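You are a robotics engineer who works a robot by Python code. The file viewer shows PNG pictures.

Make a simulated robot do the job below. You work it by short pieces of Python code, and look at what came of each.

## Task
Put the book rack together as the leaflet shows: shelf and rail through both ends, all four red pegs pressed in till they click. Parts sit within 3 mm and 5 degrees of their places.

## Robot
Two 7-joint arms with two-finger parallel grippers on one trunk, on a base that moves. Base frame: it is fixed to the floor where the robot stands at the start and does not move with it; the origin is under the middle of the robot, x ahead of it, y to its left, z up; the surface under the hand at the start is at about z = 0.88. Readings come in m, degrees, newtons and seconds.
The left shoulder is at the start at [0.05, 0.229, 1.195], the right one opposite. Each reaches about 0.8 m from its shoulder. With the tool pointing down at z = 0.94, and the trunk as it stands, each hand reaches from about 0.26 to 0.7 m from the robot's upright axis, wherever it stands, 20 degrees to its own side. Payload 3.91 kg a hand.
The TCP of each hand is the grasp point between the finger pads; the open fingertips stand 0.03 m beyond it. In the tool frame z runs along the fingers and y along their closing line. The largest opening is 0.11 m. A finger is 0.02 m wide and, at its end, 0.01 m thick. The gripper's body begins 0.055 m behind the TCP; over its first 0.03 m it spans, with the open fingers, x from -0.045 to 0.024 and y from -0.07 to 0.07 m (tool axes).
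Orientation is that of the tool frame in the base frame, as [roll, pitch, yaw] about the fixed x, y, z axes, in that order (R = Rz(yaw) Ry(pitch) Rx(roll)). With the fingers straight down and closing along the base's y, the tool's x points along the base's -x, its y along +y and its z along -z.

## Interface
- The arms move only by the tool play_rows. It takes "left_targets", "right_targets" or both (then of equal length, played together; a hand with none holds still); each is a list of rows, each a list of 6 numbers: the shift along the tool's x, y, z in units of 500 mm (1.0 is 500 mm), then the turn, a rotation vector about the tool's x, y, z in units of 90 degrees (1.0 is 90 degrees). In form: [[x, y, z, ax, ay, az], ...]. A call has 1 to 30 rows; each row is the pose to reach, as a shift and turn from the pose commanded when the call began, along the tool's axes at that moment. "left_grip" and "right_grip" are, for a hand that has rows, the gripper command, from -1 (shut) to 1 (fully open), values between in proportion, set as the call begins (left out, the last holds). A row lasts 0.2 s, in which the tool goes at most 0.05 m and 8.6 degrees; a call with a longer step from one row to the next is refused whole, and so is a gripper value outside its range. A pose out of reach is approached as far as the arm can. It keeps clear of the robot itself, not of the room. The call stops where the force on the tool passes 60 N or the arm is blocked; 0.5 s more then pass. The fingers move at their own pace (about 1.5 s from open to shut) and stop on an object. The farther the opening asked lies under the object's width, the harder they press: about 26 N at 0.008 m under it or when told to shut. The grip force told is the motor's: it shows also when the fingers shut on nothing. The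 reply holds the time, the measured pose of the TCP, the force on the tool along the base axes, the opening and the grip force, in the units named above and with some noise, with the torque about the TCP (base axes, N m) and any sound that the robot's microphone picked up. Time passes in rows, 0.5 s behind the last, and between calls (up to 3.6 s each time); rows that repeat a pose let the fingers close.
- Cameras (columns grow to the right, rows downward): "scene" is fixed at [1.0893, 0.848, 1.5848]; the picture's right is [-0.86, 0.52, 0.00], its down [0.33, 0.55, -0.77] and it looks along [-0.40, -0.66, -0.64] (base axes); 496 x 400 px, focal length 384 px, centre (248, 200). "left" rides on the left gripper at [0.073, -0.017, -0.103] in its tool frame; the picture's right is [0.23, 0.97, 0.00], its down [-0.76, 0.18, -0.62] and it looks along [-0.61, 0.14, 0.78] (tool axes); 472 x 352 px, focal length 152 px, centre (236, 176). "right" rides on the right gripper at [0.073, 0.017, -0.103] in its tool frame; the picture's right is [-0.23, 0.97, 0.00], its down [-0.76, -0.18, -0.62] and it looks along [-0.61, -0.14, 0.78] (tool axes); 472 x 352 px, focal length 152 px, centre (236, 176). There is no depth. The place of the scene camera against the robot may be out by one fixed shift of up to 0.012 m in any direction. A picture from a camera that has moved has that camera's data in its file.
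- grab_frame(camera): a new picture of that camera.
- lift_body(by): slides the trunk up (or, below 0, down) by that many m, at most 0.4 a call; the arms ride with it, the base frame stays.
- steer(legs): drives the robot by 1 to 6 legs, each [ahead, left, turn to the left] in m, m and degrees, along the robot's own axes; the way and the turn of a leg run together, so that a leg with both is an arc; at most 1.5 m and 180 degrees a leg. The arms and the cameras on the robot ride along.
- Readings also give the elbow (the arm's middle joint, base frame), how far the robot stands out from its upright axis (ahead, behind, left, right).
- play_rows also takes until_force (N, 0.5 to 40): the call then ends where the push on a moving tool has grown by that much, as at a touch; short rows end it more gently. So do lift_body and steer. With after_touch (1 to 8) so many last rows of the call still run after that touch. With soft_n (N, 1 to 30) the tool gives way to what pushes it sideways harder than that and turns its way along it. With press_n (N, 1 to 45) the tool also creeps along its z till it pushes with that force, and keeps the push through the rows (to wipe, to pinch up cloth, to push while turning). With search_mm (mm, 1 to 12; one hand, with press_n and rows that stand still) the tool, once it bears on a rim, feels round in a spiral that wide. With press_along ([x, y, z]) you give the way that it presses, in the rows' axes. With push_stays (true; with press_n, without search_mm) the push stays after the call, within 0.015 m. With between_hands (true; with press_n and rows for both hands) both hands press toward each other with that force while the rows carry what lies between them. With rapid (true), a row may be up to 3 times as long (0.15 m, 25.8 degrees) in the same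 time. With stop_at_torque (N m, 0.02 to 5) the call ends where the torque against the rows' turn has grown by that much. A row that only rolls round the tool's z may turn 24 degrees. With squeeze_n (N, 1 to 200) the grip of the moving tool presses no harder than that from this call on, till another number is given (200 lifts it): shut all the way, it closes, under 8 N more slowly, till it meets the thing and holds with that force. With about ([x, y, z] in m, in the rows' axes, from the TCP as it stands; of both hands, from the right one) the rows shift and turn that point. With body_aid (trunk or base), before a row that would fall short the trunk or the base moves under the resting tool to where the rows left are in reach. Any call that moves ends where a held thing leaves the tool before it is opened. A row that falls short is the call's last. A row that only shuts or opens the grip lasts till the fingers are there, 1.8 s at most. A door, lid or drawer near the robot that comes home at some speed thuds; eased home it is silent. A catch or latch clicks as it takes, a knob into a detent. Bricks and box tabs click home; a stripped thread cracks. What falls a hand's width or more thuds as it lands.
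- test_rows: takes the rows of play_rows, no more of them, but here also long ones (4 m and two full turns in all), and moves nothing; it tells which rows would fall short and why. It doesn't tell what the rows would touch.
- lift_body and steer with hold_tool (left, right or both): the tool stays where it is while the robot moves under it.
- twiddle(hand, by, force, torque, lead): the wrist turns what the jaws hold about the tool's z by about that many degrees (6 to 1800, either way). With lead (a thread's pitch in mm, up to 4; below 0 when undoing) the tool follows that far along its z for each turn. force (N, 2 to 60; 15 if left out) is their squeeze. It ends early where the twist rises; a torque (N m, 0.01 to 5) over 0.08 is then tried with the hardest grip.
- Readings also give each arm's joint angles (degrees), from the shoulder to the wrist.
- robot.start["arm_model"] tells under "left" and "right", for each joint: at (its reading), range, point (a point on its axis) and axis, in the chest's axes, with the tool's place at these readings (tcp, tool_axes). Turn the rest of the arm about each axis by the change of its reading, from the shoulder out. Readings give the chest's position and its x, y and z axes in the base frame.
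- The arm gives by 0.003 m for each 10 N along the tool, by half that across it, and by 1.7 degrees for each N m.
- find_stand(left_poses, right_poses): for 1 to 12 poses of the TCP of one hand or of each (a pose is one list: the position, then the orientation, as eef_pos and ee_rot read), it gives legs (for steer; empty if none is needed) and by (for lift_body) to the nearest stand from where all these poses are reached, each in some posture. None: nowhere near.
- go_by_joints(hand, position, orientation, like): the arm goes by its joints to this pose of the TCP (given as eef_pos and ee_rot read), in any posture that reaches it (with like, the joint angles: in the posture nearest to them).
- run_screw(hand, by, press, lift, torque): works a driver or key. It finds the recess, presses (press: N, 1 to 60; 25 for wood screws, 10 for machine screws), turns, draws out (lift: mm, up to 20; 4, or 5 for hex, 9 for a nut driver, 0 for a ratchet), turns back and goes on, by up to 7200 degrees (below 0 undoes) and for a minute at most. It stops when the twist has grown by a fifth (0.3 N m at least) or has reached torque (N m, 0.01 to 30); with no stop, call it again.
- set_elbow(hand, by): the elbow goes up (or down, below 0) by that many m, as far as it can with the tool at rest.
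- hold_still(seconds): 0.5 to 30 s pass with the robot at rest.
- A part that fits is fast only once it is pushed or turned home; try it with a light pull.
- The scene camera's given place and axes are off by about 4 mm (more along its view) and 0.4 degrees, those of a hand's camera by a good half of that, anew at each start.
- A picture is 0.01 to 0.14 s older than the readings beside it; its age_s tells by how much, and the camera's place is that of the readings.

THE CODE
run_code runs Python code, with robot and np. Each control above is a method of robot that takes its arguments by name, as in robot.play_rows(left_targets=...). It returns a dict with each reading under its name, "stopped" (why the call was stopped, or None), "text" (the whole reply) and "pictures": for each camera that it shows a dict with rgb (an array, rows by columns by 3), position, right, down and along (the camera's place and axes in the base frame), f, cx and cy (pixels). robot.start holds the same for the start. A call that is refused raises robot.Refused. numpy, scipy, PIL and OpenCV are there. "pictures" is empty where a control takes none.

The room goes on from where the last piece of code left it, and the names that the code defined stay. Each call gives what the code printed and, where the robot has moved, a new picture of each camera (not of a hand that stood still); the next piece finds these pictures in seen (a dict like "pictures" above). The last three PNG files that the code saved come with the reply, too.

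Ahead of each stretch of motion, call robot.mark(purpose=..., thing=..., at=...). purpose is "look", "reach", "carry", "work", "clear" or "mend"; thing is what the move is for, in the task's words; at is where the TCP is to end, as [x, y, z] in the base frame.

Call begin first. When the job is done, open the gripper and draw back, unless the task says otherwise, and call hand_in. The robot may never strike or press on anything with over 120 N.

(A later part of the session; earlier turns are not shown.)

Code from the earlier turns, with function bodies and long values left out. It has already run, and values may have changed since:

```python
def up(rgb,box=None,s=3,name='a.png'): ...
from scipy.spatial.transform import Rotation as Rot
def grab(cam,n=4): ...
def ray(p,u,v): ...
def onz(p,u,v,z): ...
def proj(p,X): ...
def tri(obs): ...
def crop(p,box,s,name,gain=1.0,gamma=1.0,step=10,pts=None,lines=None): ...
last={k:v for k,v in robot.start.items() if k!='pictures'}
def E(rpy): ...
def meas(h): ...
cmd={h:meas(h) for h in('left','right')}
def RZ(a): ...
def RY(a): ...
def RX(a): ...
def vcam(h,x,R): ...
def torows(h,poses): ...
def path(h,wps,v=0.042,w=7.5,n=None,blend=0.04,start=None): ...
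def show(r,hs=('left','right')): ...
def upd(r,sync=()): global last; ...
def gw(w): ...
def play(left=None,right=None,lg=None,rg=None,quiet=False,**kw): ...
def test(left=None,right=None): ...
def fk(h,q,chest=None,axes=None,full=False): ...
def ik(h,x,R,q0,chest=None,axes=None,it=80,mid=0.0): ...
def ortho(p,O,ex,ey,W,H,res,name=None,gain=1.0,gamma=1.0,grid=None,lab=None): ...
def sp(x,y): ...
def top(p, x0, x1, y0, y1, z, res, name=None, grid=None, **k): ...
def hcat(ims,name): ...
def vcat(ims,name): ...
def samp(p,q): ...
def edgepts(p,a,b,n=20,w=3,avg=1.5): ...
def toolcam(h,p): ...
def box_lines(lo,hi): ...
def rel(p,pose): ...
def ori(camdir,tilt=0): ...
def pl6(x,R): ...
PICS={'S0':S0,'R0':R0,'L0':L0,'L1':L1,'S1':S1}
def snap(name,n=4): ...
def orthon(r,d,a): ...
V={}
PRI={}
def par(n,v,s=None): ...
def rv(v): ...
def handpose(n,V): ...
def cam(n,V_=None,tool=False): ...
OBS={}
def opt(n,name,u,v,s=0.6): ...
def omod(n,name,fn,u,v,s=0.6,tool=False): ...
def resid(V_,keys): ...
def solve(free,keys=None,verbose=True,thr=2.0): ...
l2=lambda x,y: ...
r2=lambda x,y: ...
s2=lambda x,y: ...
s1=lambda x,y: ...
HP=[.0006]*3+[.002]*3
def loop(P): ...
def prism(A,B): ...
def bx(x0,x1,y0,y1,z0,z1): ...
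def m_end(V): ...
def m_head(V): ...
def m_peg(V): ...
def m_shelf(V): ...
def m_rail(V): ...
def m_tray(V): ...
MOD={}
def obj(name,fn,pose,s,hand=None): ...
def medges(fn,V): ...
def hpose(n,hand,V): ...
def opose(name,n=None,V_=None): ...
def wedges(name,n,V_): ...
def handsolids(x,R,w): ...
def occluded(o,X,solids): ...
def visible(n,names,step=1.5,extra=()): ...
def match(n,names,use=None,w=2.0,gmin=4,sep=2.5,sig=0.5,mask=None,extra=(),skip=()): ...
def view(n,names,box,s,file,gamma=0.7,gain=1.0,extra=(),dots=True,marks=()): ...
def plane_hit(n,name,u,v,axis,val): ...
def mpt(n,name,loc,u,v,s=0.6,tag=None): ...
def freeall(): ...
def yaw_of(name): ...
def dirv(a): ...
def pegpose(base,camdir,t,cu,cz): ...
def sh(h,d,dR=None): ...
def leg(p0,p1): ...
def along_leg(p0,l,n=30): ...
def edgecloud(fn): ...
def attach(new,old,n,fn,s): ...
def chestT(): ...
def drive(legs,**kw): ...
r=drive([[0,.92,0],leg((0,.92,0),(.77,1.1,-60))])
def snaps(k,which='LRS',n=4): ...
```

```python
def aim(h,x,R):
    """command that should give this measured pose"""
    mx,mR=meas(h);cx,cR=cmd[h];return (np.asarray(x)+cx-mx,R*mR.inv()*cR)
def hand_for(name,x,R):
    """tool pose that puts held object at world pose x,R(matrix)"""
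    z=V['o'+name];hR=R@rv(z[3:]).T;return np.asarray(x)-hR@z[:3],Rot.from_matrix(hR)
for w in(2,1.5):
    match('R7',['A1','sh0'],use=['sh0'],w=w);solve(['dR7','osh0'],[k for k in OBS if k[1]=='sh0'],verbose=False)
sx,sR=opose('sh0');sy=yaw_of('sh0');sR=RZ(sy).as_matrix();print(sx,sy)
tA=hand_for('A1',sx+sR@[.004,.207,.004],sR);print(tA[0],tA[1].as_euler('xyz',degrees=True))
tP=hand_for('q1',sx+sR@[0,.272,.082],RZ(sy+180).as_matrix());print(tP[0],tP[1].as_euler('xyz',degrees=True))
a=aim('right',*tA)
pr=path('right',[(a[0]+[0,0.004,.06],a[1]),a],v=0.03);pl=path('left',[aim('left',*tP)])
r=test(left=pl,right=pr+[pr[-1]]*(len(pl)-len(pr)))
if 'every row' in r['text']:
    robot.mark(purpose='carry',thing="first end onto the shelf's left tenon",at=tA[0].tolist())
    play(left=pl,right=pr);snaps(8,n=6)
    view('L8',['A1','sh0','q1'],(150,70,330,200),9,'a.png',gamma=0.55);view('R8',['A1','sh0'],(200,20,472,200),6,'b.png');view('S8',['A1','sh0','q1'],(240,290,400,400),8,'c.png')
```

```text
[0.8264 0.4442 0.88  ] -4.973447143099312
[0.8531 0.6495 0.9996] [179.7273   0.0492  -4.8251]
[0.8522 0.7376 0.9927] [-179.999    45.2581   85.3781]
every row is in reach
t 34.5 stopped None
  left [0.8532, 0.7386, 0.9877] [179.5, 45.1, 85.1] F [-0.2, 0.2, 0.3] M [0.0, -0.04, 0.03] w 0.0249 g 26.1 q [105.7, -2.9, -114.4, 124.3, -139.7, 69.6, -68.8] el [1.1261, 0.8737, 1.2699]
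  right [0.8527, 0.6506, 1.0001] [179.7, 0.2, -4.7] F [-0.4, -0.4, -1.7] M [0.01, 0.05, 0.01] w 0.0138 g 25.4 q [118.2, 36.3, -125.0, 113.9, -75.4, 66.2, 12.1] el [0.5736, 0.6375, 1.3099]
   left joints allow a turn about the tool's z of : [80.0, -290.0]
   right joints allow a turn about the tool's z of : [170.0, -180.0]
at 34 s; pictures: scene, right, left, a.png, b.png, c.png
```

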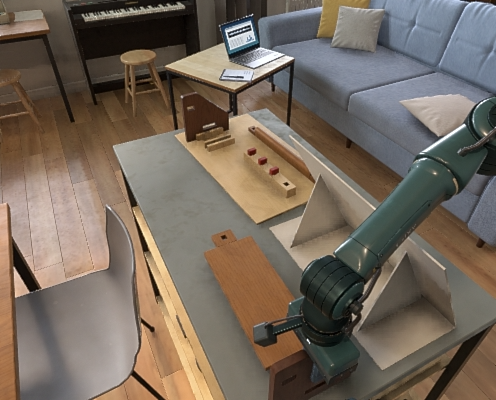

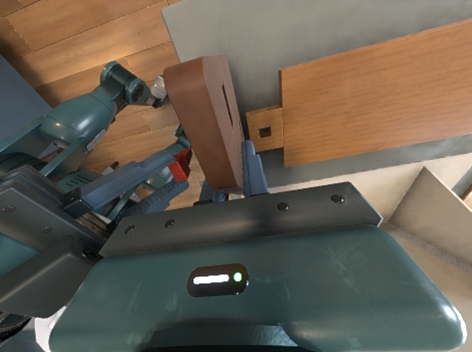

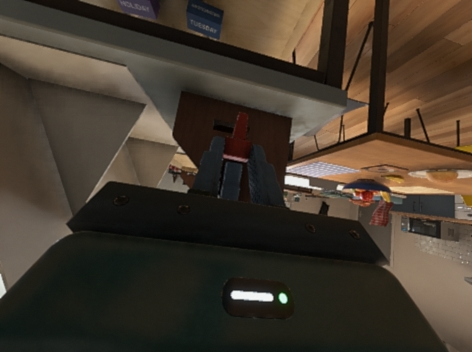

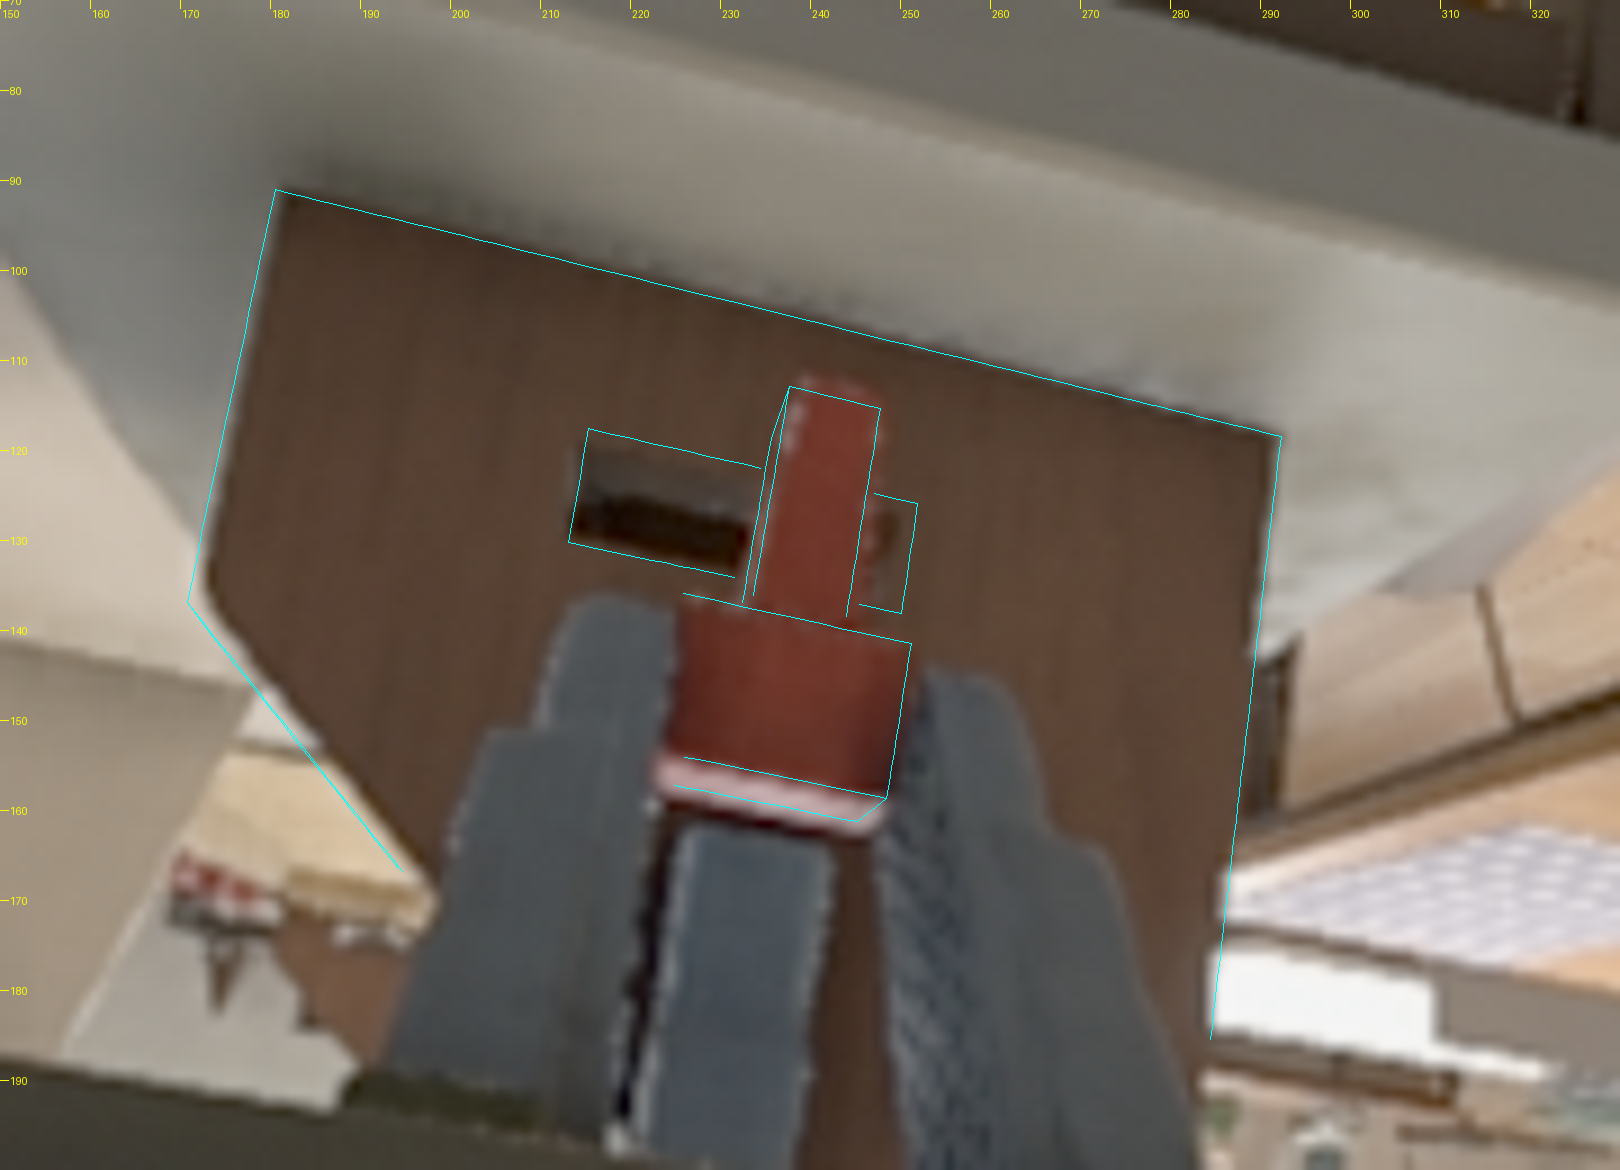

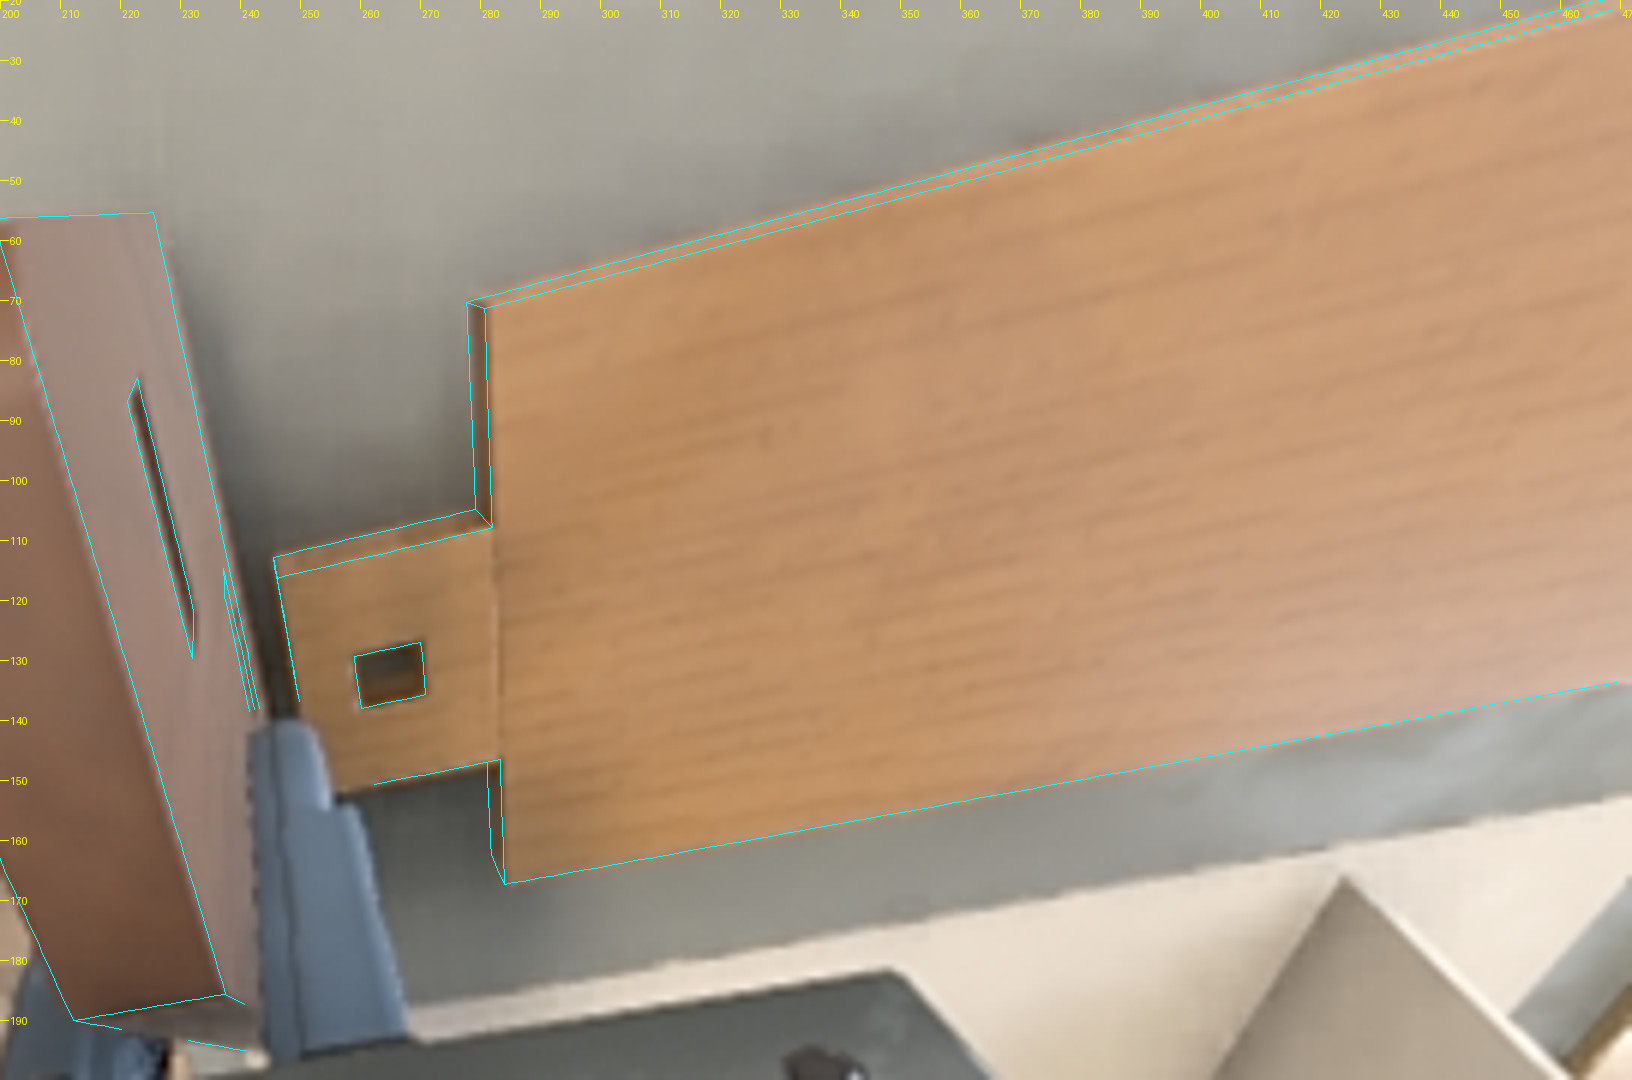

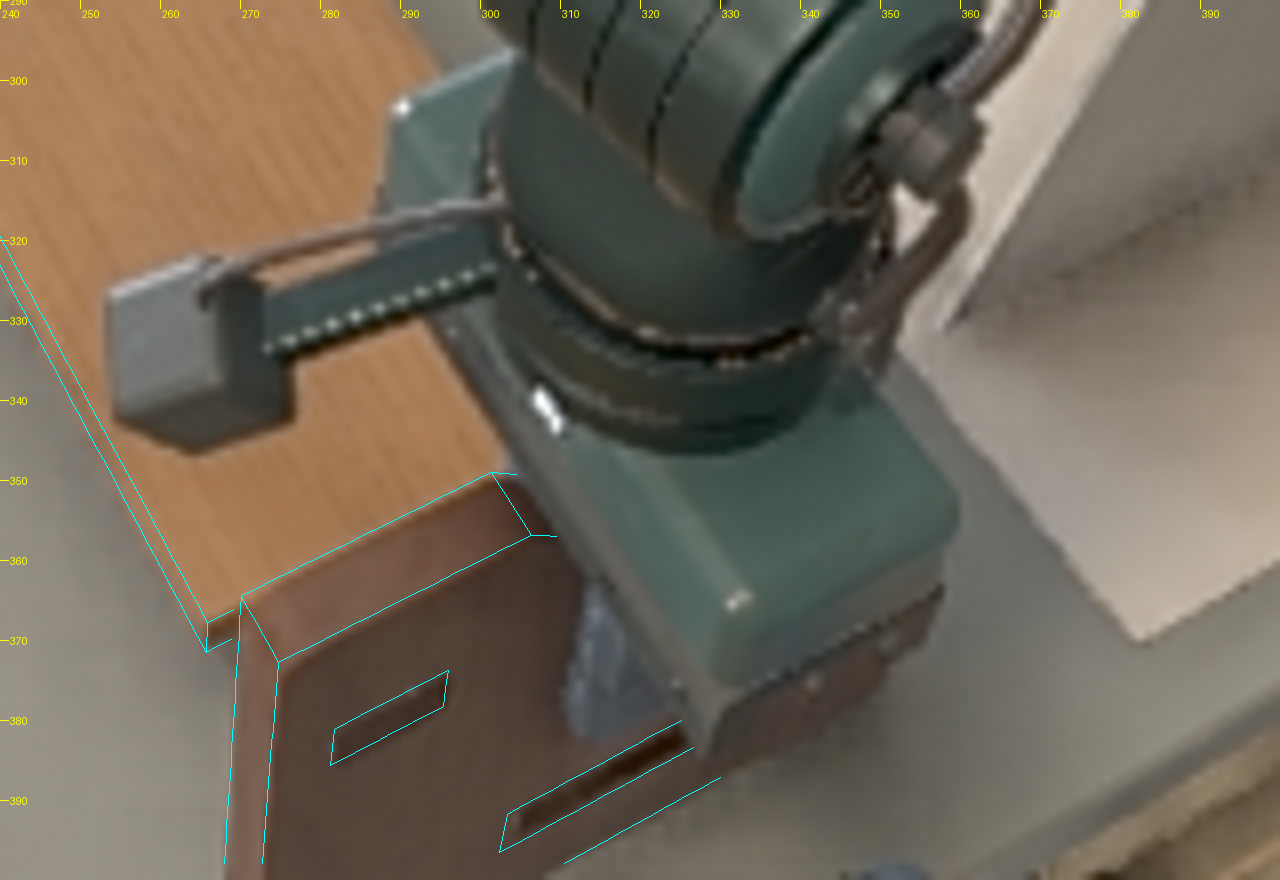

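```python
for k in list(OBS):
    if len(k)==3 and k[1] in('A0','B0') and k[2] in(15,16,17,18,23,24,25,26): del OBS[k]
V['mort'][:4]=[-.005,.035,.051,.015];PRI['mort'][0][:4]=V['mort'][:4]
mR=lambda u,v:not(u<215 and 55<v<92 and u>150)
def m_peg(V):
    e,s=m_head(V);a,b,l,a2,b2=V['shank']
    A=[(i*a/2,j*b/2,0) for i,j in((-1,-1),(1,-1),(1,1),(-1,1))];B=[(i*a2/2,j*b2/2,-l) for i,j in((-1,-1),(1,-1),(1,1),(-1,1))]
    return e+prism(A,B)[4:],s+[A+B]
par('shank',[.0115,.0125,.029,.008,.009],[.001,.001,.003,.001,.001]);MOD['q1']=(m_peg,'left')
for w in(2,1.5):
    match('L8',['A1','sh0','q1'],use=['A1'],w=w,gmin=2,mask=lambda u,v:v<185)
    match('R8',['A1','sh0'],w=w,mask=mR,skip=[('A1',12)]);match('R7',['A1','sh0'],w=w,mask=mR,skip=[('A1',12)])
    match('S8',['A1','sh0'],use=['A1'],w=w,gmin=2,mask=lambda u,v:v>362)
    match('L7',['q1'],w=w,sep=1.5)
    SD=solve(freeall(),verbose=w<2)
for n in('cleft','cright','cscene','end','mort','shelf','len','hole','head','shank','oA1','oq1','osh0','dL8','dR8'):print(n,V[n],SD[n].round(4))
def relp(a,b,n,pt=(0,0,0)):
    ax,aR=opose(a,n);bx_,bR=opose(b,n);return (bR.T@(ax+aR@np.array(pt)-bx_)).round(4),Rot.from_matrix(bR.T@aR).as_euler('xyz',degrees=True).round(2)
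print('slot in shelf',relp('A1','sh0','R8',(V['mort'][0],0,V['mort'][1])),'tenon z',V['shelf'][1]-V['shelf'][2]/2,'bottom',opose('A1','R8')[0])
view('L8',['A1','sh0','q1'],(200,105,265,150),20,'a.png',gamma=0.6,gain=3);crop(L8,(200,105,265,150),20,'b.png',gamma=0.6,gain=3);view('S8',['A1','sh0','q1'],(260,345,340,400),14,'c.png',gain=2)
```

```text
rms 0.28 7926
  big ('S2', 'tip(306.0, 121.7)') [1.7 0. ]
  big ('L4', 'sh0', 1) [ 1.4 -0.4 -0.4  1.2 -0.4]
  big ('R4', 'B0', 3) [-3.2  0.1  0. ]
  big ('L5', 'tray', 3) [0.9 0.5 0.7 1.2]
  big ('S8', 'A1', 12) [0.5 1.1]
cleft [-0.0006 -0.0001  0.0044 -0.0053 -0.0009 -0.001   0.0012] [0.0004 0.0005 0.0007 0.0015 0.0017 0.0012 0.0026]
cright [ 0.0002  0.     -0.0021 -0.0005 -0.0002 -0.0007 -0.0002] [0.0003 0.0005 0.0007 0.0013 0.0012 0.0011 0.0018]
cscene [-0.0009  0.0094  0.0069 -0.0048 -0.003   0.0021 -0.0003] [0.0013 0.0017 0.0024 0.0015 0.0014 0.0016 0.0028]
end [0.1622 0.0133 0.1654 0.0655 0.0518] [0.0004 0.0001 0.0008 0.0008 0.0002]
mort [-0.0058  0.0367  0.0502  0.015   0.0552  0.1191  0.0247  0.0148] [0.0004 0.0004 0.0006 0.0004 0.0002 0.0008 0.0002 0.0003]
shelf [0.1201 0.0429 0.0135 0.05   0.0414] [0.0004 0.0011 0.0001 0.0002 0.0002]
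len [0.2991] [0.0005]
hole [0.0219 0.0119 0.0138] [0.0002 0.0003 0.0003]
head [0.0244 0.0134 0.0167] [0.0002 0.0001 0.0001]
shank [0.0116 0.0125 0.0291 0.0081 0.009 ] [0.0009 0.001  0.0029 0.0009 0.001 ]
oA1 [-0.0042  0.0003  0.1163 -3.1439 -0.004   0.0052] [0.0003 0.0003 0.0007 0.0015 0.0034 0.0031]
oq1 [ 0.0054  0.      0.0371  1.7736 -1.7562 -0.7251] [0.0006 0.0005 0.0009 0.0195 0.0155 0.0175]
osh0 [ 0.827   0.4441  0.8801  0.0019  0.     -0.0872] [0.0004 0.0004 0.001  0.0012 0.0009 0.0013]
dL8 [-0.0002  0.0001 -0.      0.      0.0002 -0.0001] [0.0005 0.0005 0.0005 0.0019 0.0019 0.0019]
dR8 [-0.0002  0.     -0.0009  0.0002 -0.0004  0.    ] [0.0004 0.0005 0.0006 0.0017 0.0018 0.0017]
slot in shelf (array([-0.0029,  0.2073,  0.0391]), array([-0.53, -0.01,  0.15])) tenon z 0.03616752708313234 bottom [0.8479 0.6501 0.8829]
at 34 s; pictures: a.png, b.png, c.png
```

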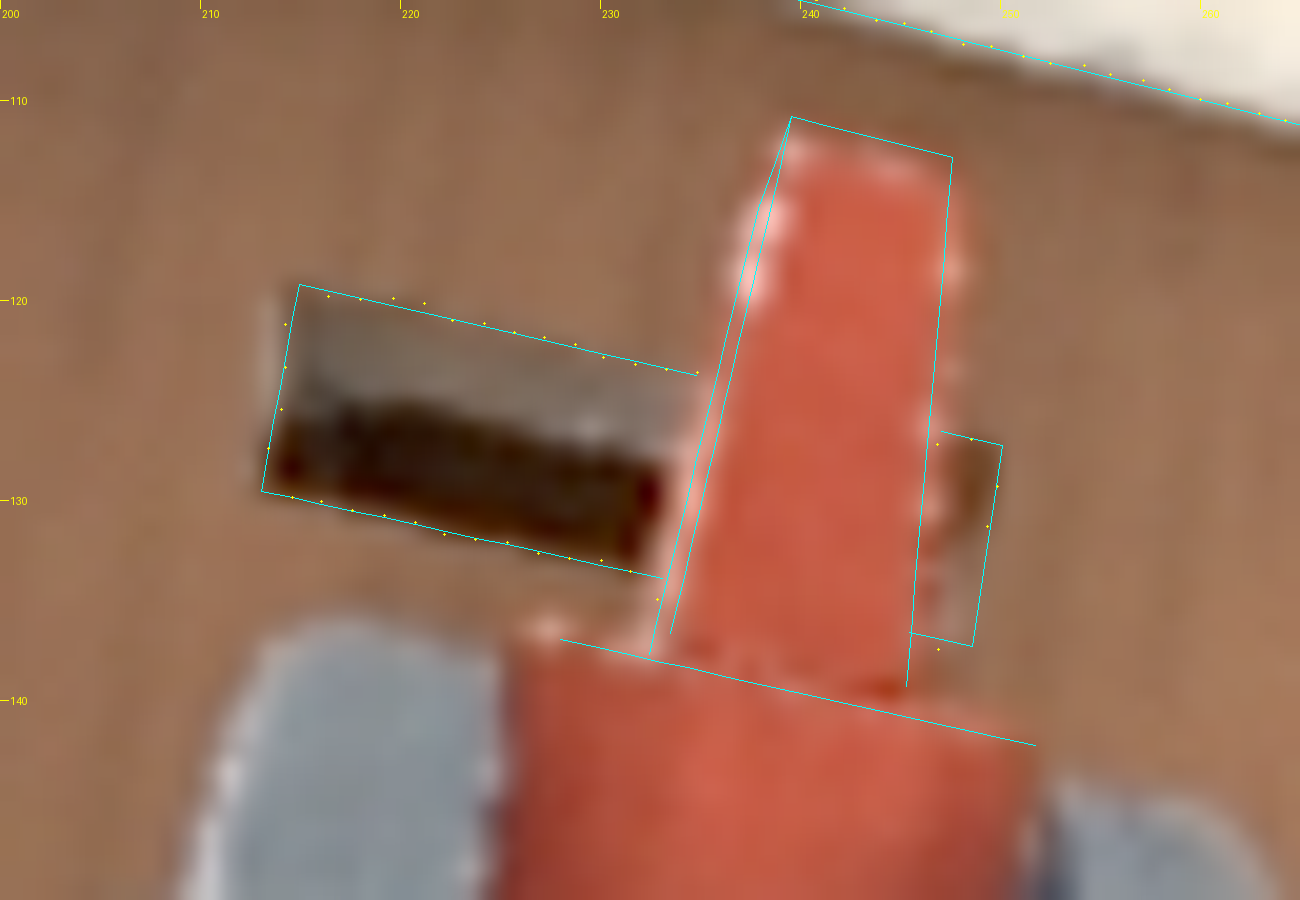

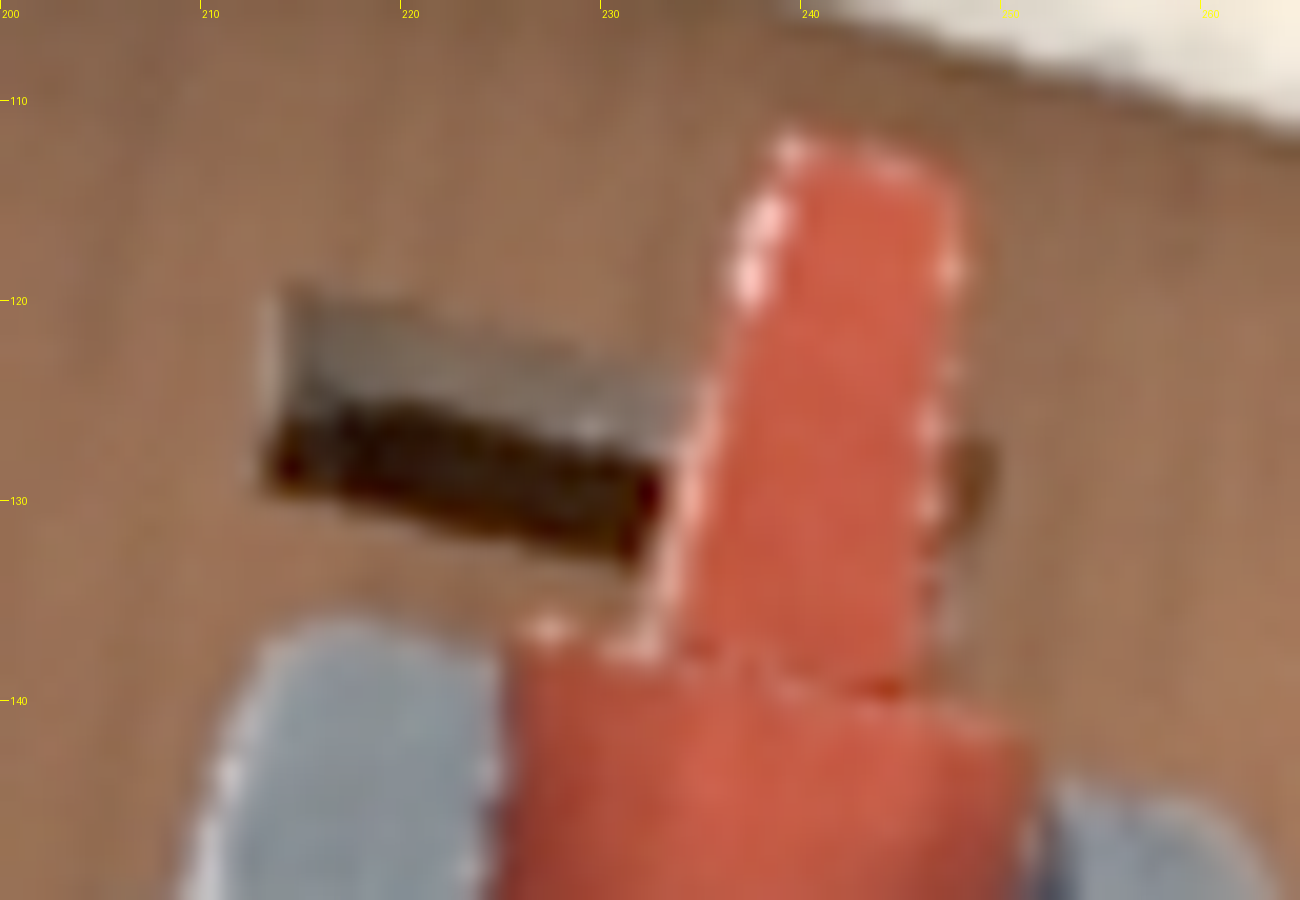

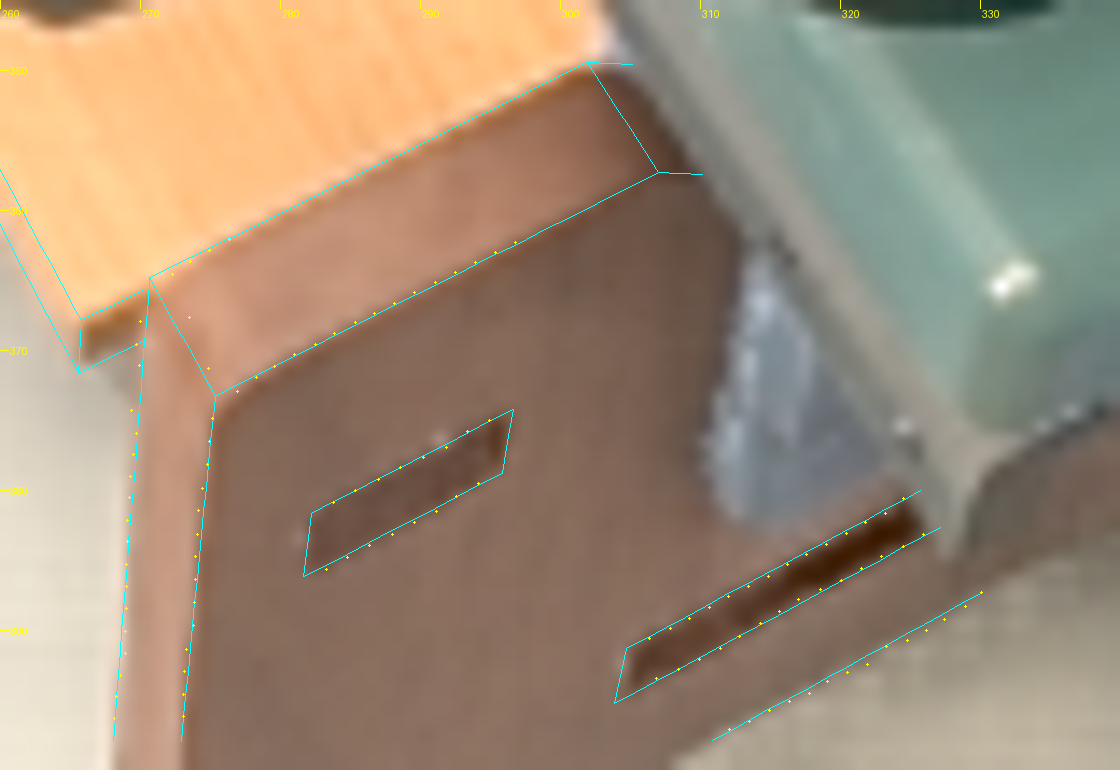

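```python
def moveobj(name,n,ref,pt,target,Rrel):
    """command for the holding hand so that object point pt gets to target (frame ref) with relative rotation Rrel; from the state in picture n"""
    h=MOD[name][1];ax,aR=opose(name,n);bx_,bR=opose(ref,n) if isinstance(ref,str) else ref
    P0=ax+aR@np.array(pt);P1=bx_+bR@np.array(target);dR=Rot.from_matrix(bR@Rrel.as_matrix()@aR.T)
    hx,hR=hpose(n,h,V);cx,cR=PICS[n]['cmds'][h]
    return (cx+(P1+dR.apply(hx-P0)-hx),dR*cR)
PV=(V['mort'][0]-.0254,-.007,V['mort'][1]);TZ=V['shelf'][1]-V['shelf'][2]/2
a=moveobj('A1','R8','sh0',PV,(-.0264,.1935,TZ),RZ(4))
print(a[0]-cmd['right'][0])
robot.mark(purpose='work',thing="first end onto the shelf's left tenon",at=[.851,.599,.997])
play(right=path('right',[a],n=4)+[a]*3);snaps(9,n=6)
V['dL9'][:]=V['dL8']
for w in(2,1.5):
    match('L9',['A1','sh0','q1'],use=['A1'],w=w,gmin=2,mask=lambda u,v:v<185)
    match('R9',['A1','sh0'],w=w,mask=mR,skip=[('A1',12)])
    match('S9',['A1','sh0'],use=['A1'],w=w,gmin=2,mask=lambda u,v:v>362)
    solve(['dL9','dR9'],[k for k in OBS if k[0][1:]=='9'],verbose=w<2)
print(V['dL9'],V['dR9'],relp('A1','sh0','R9',PV),TZ,opose('A1','R9')[0])
crop(L9,(200,105,265,150),16,'b.png',gamma=0.6,gain=3);view('R9',['A1','sh0'],(215,80,300,175),10,'a.png')
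```

```text
[ 0.0009 -0.0052 -0.003 ]
t 35.9 stopped None
  right [0.8553, 0.6437, 0.9968] [180.0, 0.1, -1.2] F [0.0, 0.5, -1.5] M [-0.03, 0.01, -0.02] w 0.0138 g 26.4 q [117.1, 36.4, -124.6, 112.5, -75.5, 66.4, 7.3] el [0.5769, 0.633, 1.3051]
   left_mean force : [0.21, -0.34, -0.13]
   right_mean force : [0.11, 0.4, -1.85]
   right joints allow a turn about the tool's z of : [170.0, -180.0]
rms 0.33 797
  big ('L9', 'A1', 16) [0.9 1.2]
[-0.0001  0.0008  0.0002  0.0004  0.     -0.0001] [-0.001   0.0011 -0.0007  0.0004 -0.0002  0.0009] (array([-0.0253,  0.1928,  0.0359]), array([-0.22, -0.1 ,  3.71])) 0.03616752708313234 [0.8499 0.6446 0.8798]
at 36 s; pictures: scene, right, b.png, a.png
```

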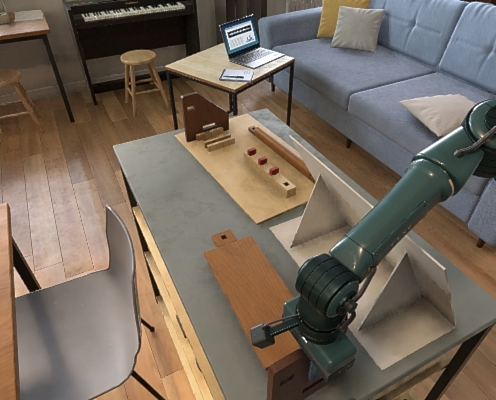

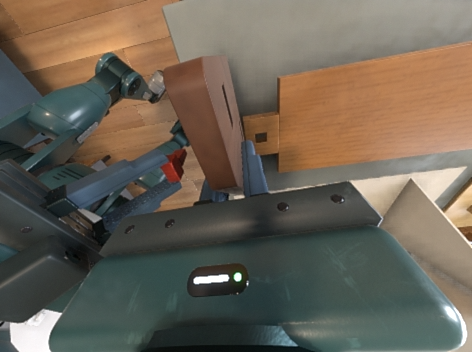

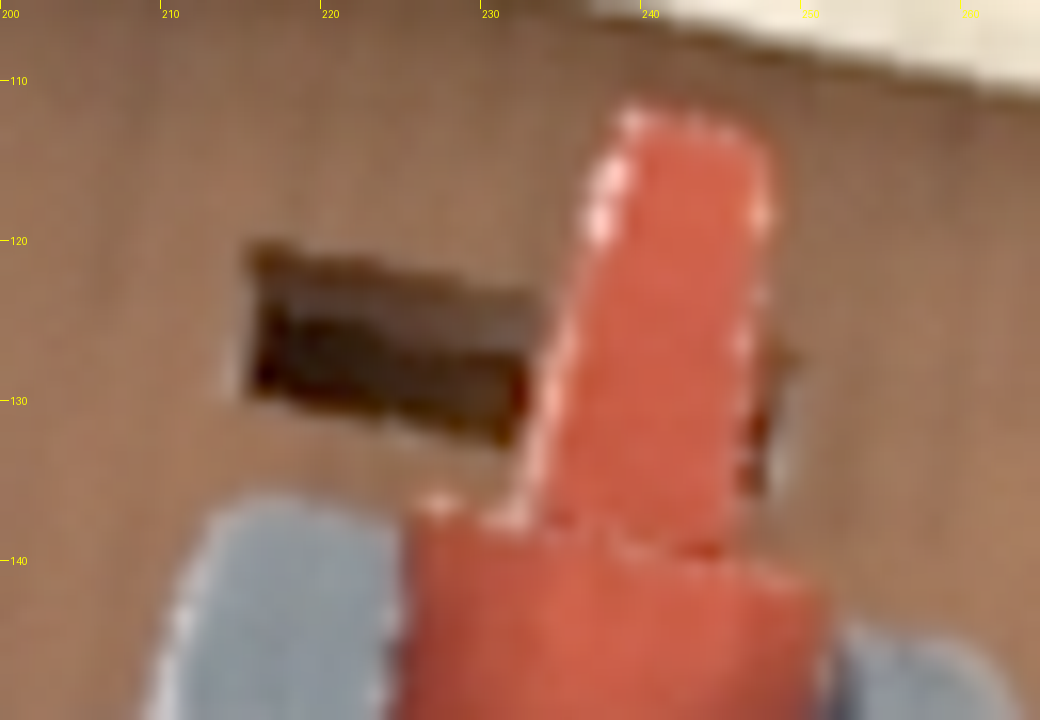

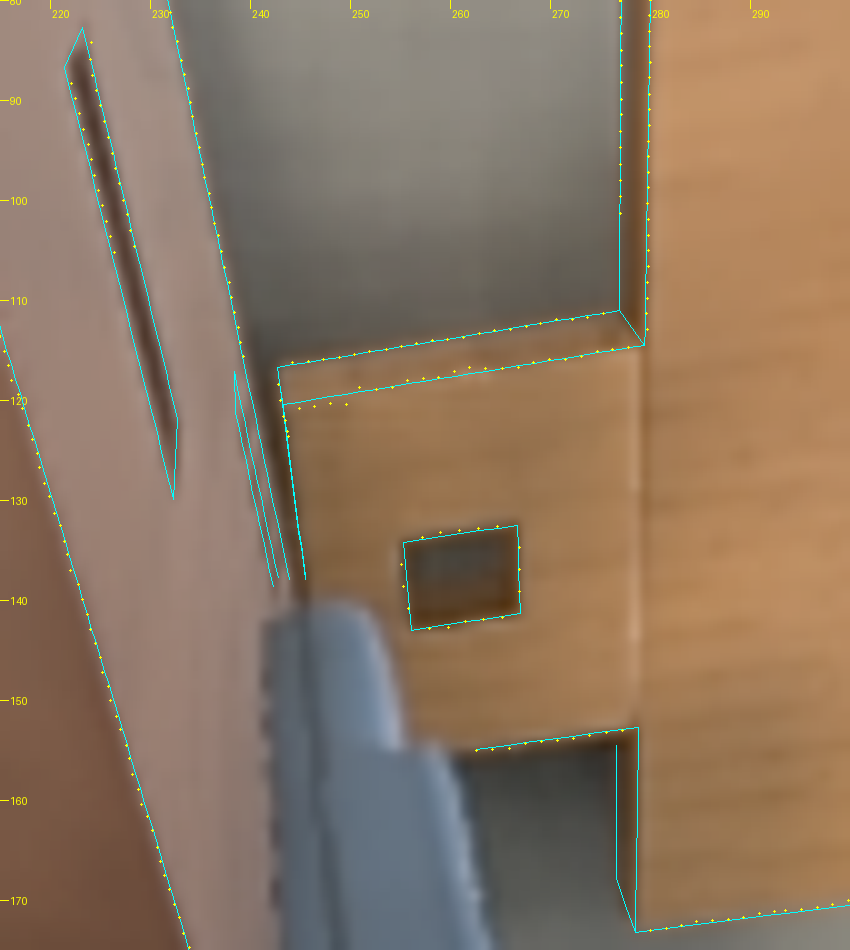

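```python
wp=[(-.0259,.1915,4),(-.0261,.1900,4),(-.0261,.1888,4),(-.0254,.1886,4),(-.0247,.1885,4),(-.0247,.1880,3),(-.0249,.1870,1.8),(-.0252,.1855,.6),(-.0254,.183,0),(-.0254,.180,0)]
ps=[moveobj('A1','R9','sh0',PV,(x,y,TZ-.0002),RZ(a)) for x,y,a in wp]
play(right=ps+[ps[-1]]*2,until_force=8);snaps(10,n=4)
view('R10',['A1','sh0'],(200,20,472,200),6,'a.png');crop(L10,(200,105,265,150),16,'b.png',gamma=0.6,gain=3);view('S10',['A1','sh0'],(190,215,340,400),6,'c.png')
```

```text
t 38.5 stopped None
  right [0.8526, 0.6283, 0.996] [-179.6, 0.0, -4.6] F [0.2, -0.4, -0.2] M [0.01, -0.01, -0.01] w 0.0138 g 26.4 q [116.4, 37.0, -124.7, 109.4, -74.6, 67.0, 7.1] el [0.5732, 0.6334, 1.2992]
   left_mean force : [-0.39, -0.2, 0.44]
   right_mean force : [-0.26, -0.26, -1.16]
   right joints allow a turn about the tool's z of : [170.0, -180.0]
at 39 s; pictures: scene, right, a.png, b.png, c.png
```

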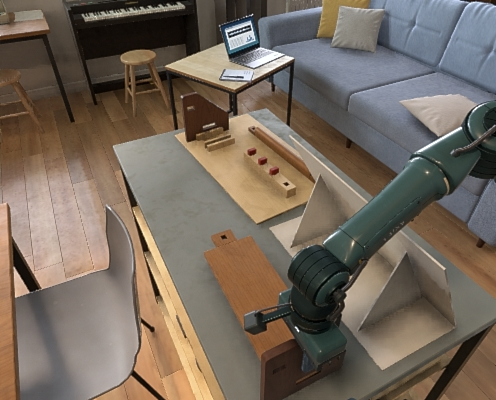

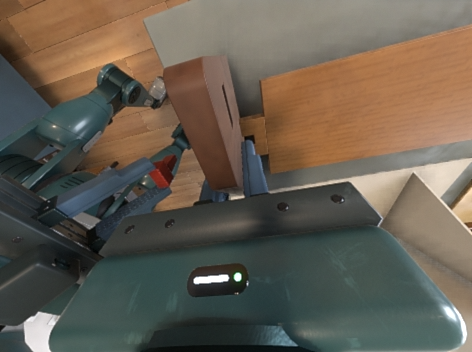

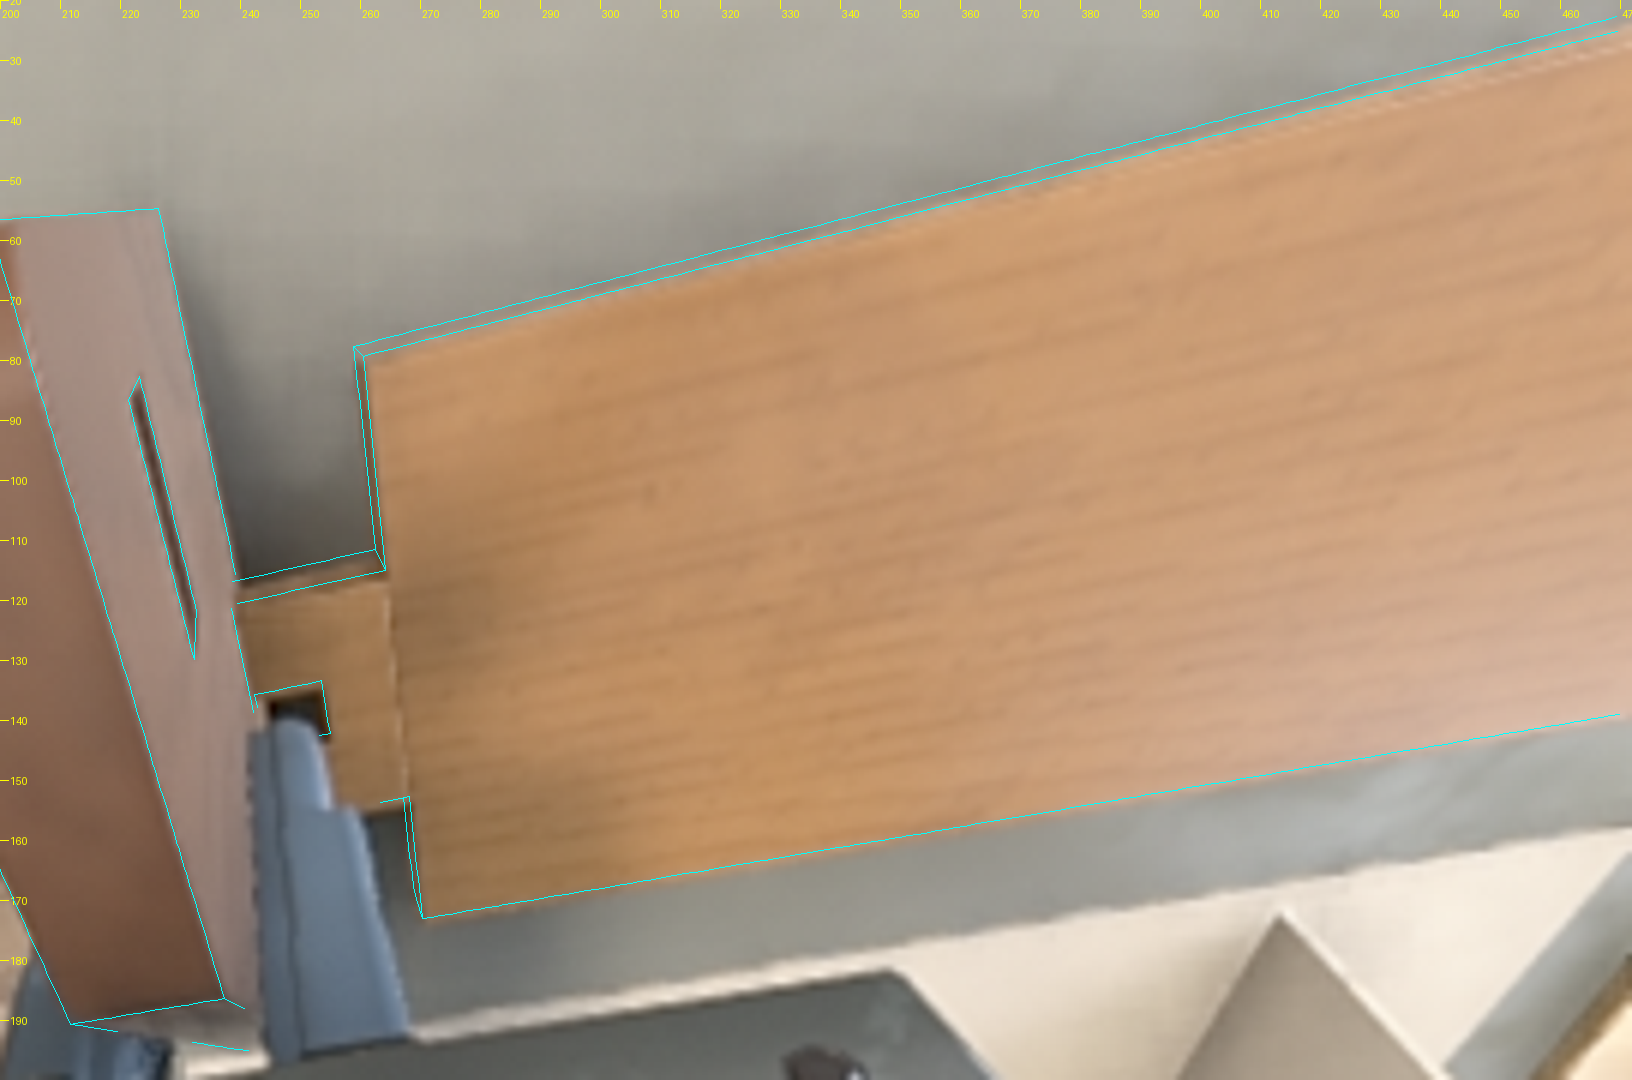

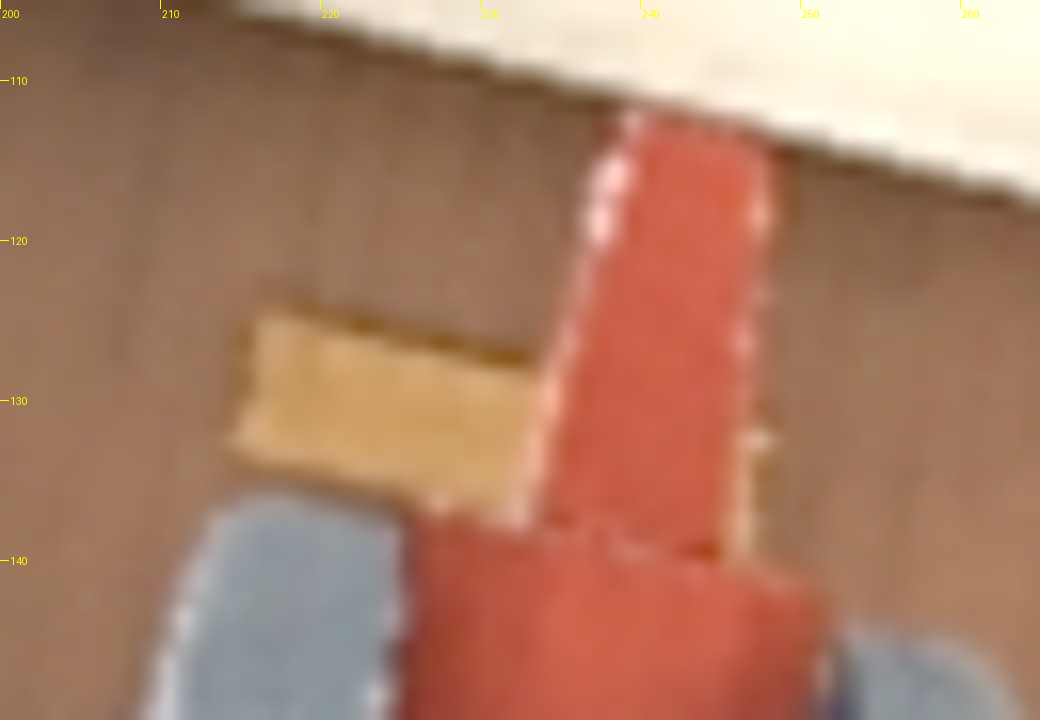

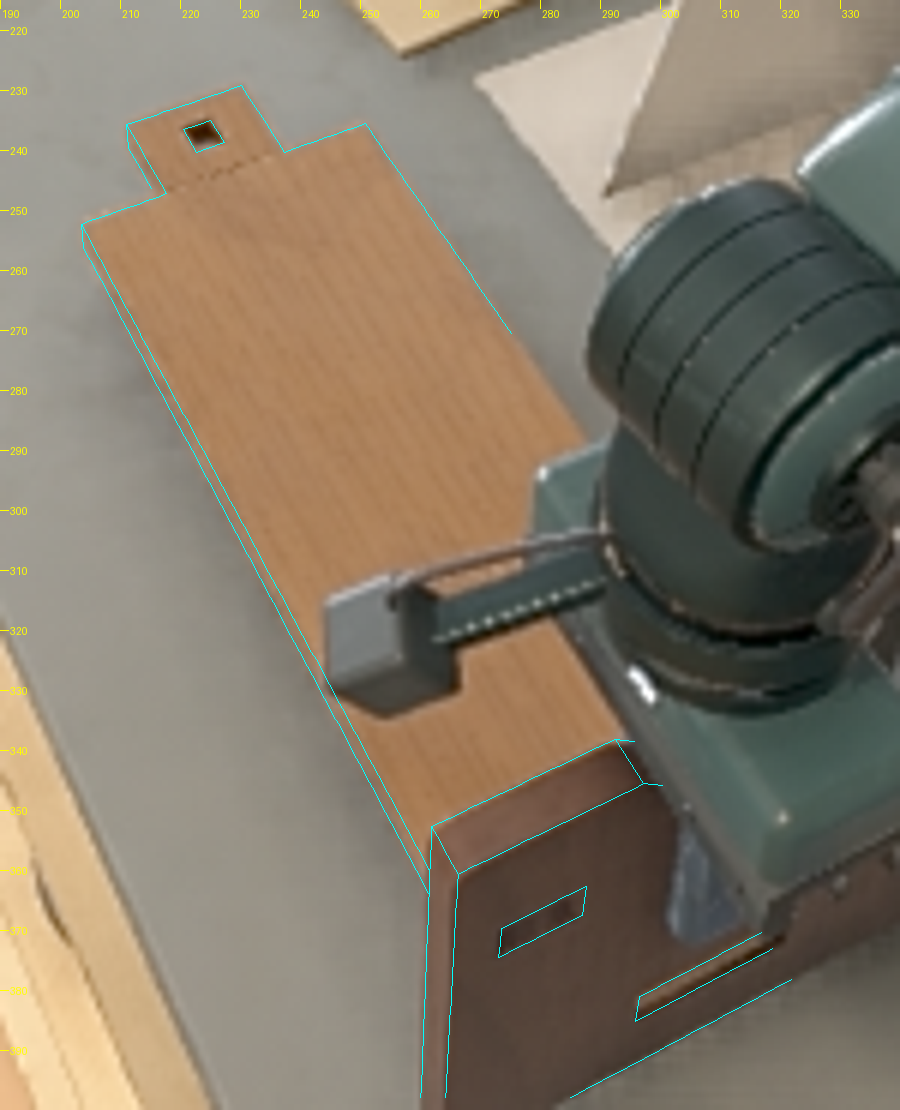

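```python
d=-sR[:,1]*0.0325
robot.mark(purpose='work',thing="first end onto the shelf's left tenon",at=(meas('right')[0]+d).tolist())
pr=path('right',[sh('right',d)],n=8);pl=path('left',[sh('left',-sR[:,1]*0.055)],n=8)
play(right=pr+[pr[-1]]*2,left=pl,until_force=10);snaps(11,n=4)
obj('sh1',m_shelf,V['osh0'].copy(),[.005,.005,.0005,.001,.001,.02])
for w in(4,2.5,1.5):
    match('R11',['A1','sh1'],use=['sh1'],w=w);match('S11',['A1','sh1'],w=w,gmin=2,mask=lambda u,v:v>345 or (v<280 and u<275));match('L11',['A1','sh1','q1'],use=['A1','sh1'],w=min(w,2),gmin=2,mask=lambda u,v:v<185)
    solve(['dL11','dR11','osh1'],[k for k in OBS if k[0][1:]=='11'],verbose=w<2)
print(V['osh1']-V['osh0'],V['dL11'],V['dR11'],relp('A1','sh1','R11',PV))
view('L11',['A1','sh1','q1'],(160,75,310,190),10,'b.png',gamma=0.6,gain=1.5);view('R11',['A1','sh1'],(100,20,400,220),5,'a.png');view('S11',['A1','sh1','q1'],(240,300,380,400),10,'c.png')
```

```text
t 41.4 stopped None
  left [0.8498, 0.6824, 0.9909] [179.5, 45.1, 85.0] F [-0.7, 0.6, 0.1] M [-0.02, 0.02, 0.0] w 0.0249 g 26.1 q [105.2, -4.4, -114.3, 112.5, -136.3, 62.1, -76.3] el [1.1173, 0.8697, 1.268]
  right [0.8506, 0.5962, 0.9965] [-179.6, 0.1, -4.6] F [-0.1, 0.4, -3.0] M [0.05, -0.04, -0.1] w 0.0138 g 26.2 q [115.6, 37.3, -125.4, 103.3, -73.0, 67.7, 0.7] el [0.5743, 0.6313, 1.2958]
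   left_mean force : [-0.01, -0.2, 0.02]
   right_mean force : [-0.47, 0.84, -3.18]
   left joints allow a turn about the tool's z of : [80.0, -300.0]
   right joints allow a turn about the tool's z of : [180.0, -170.0]
rms 0.33 565
[ 0.0001 -0.0025  0.0004  0.0002  0.      0.0034] [-0.0003 -0.0006 -0.0009  0.0001  0.0005  0.0002] [ 0.0009 -0.0002  0.0002  0.0016 -0.0006  0.0005] (array([-0.0242,  0.1494,  0.0362]), array([ 0.24, -0.12,  0.09]))
at 41 s; pictures: scene, right, left, b.png, a.png, c.png
```

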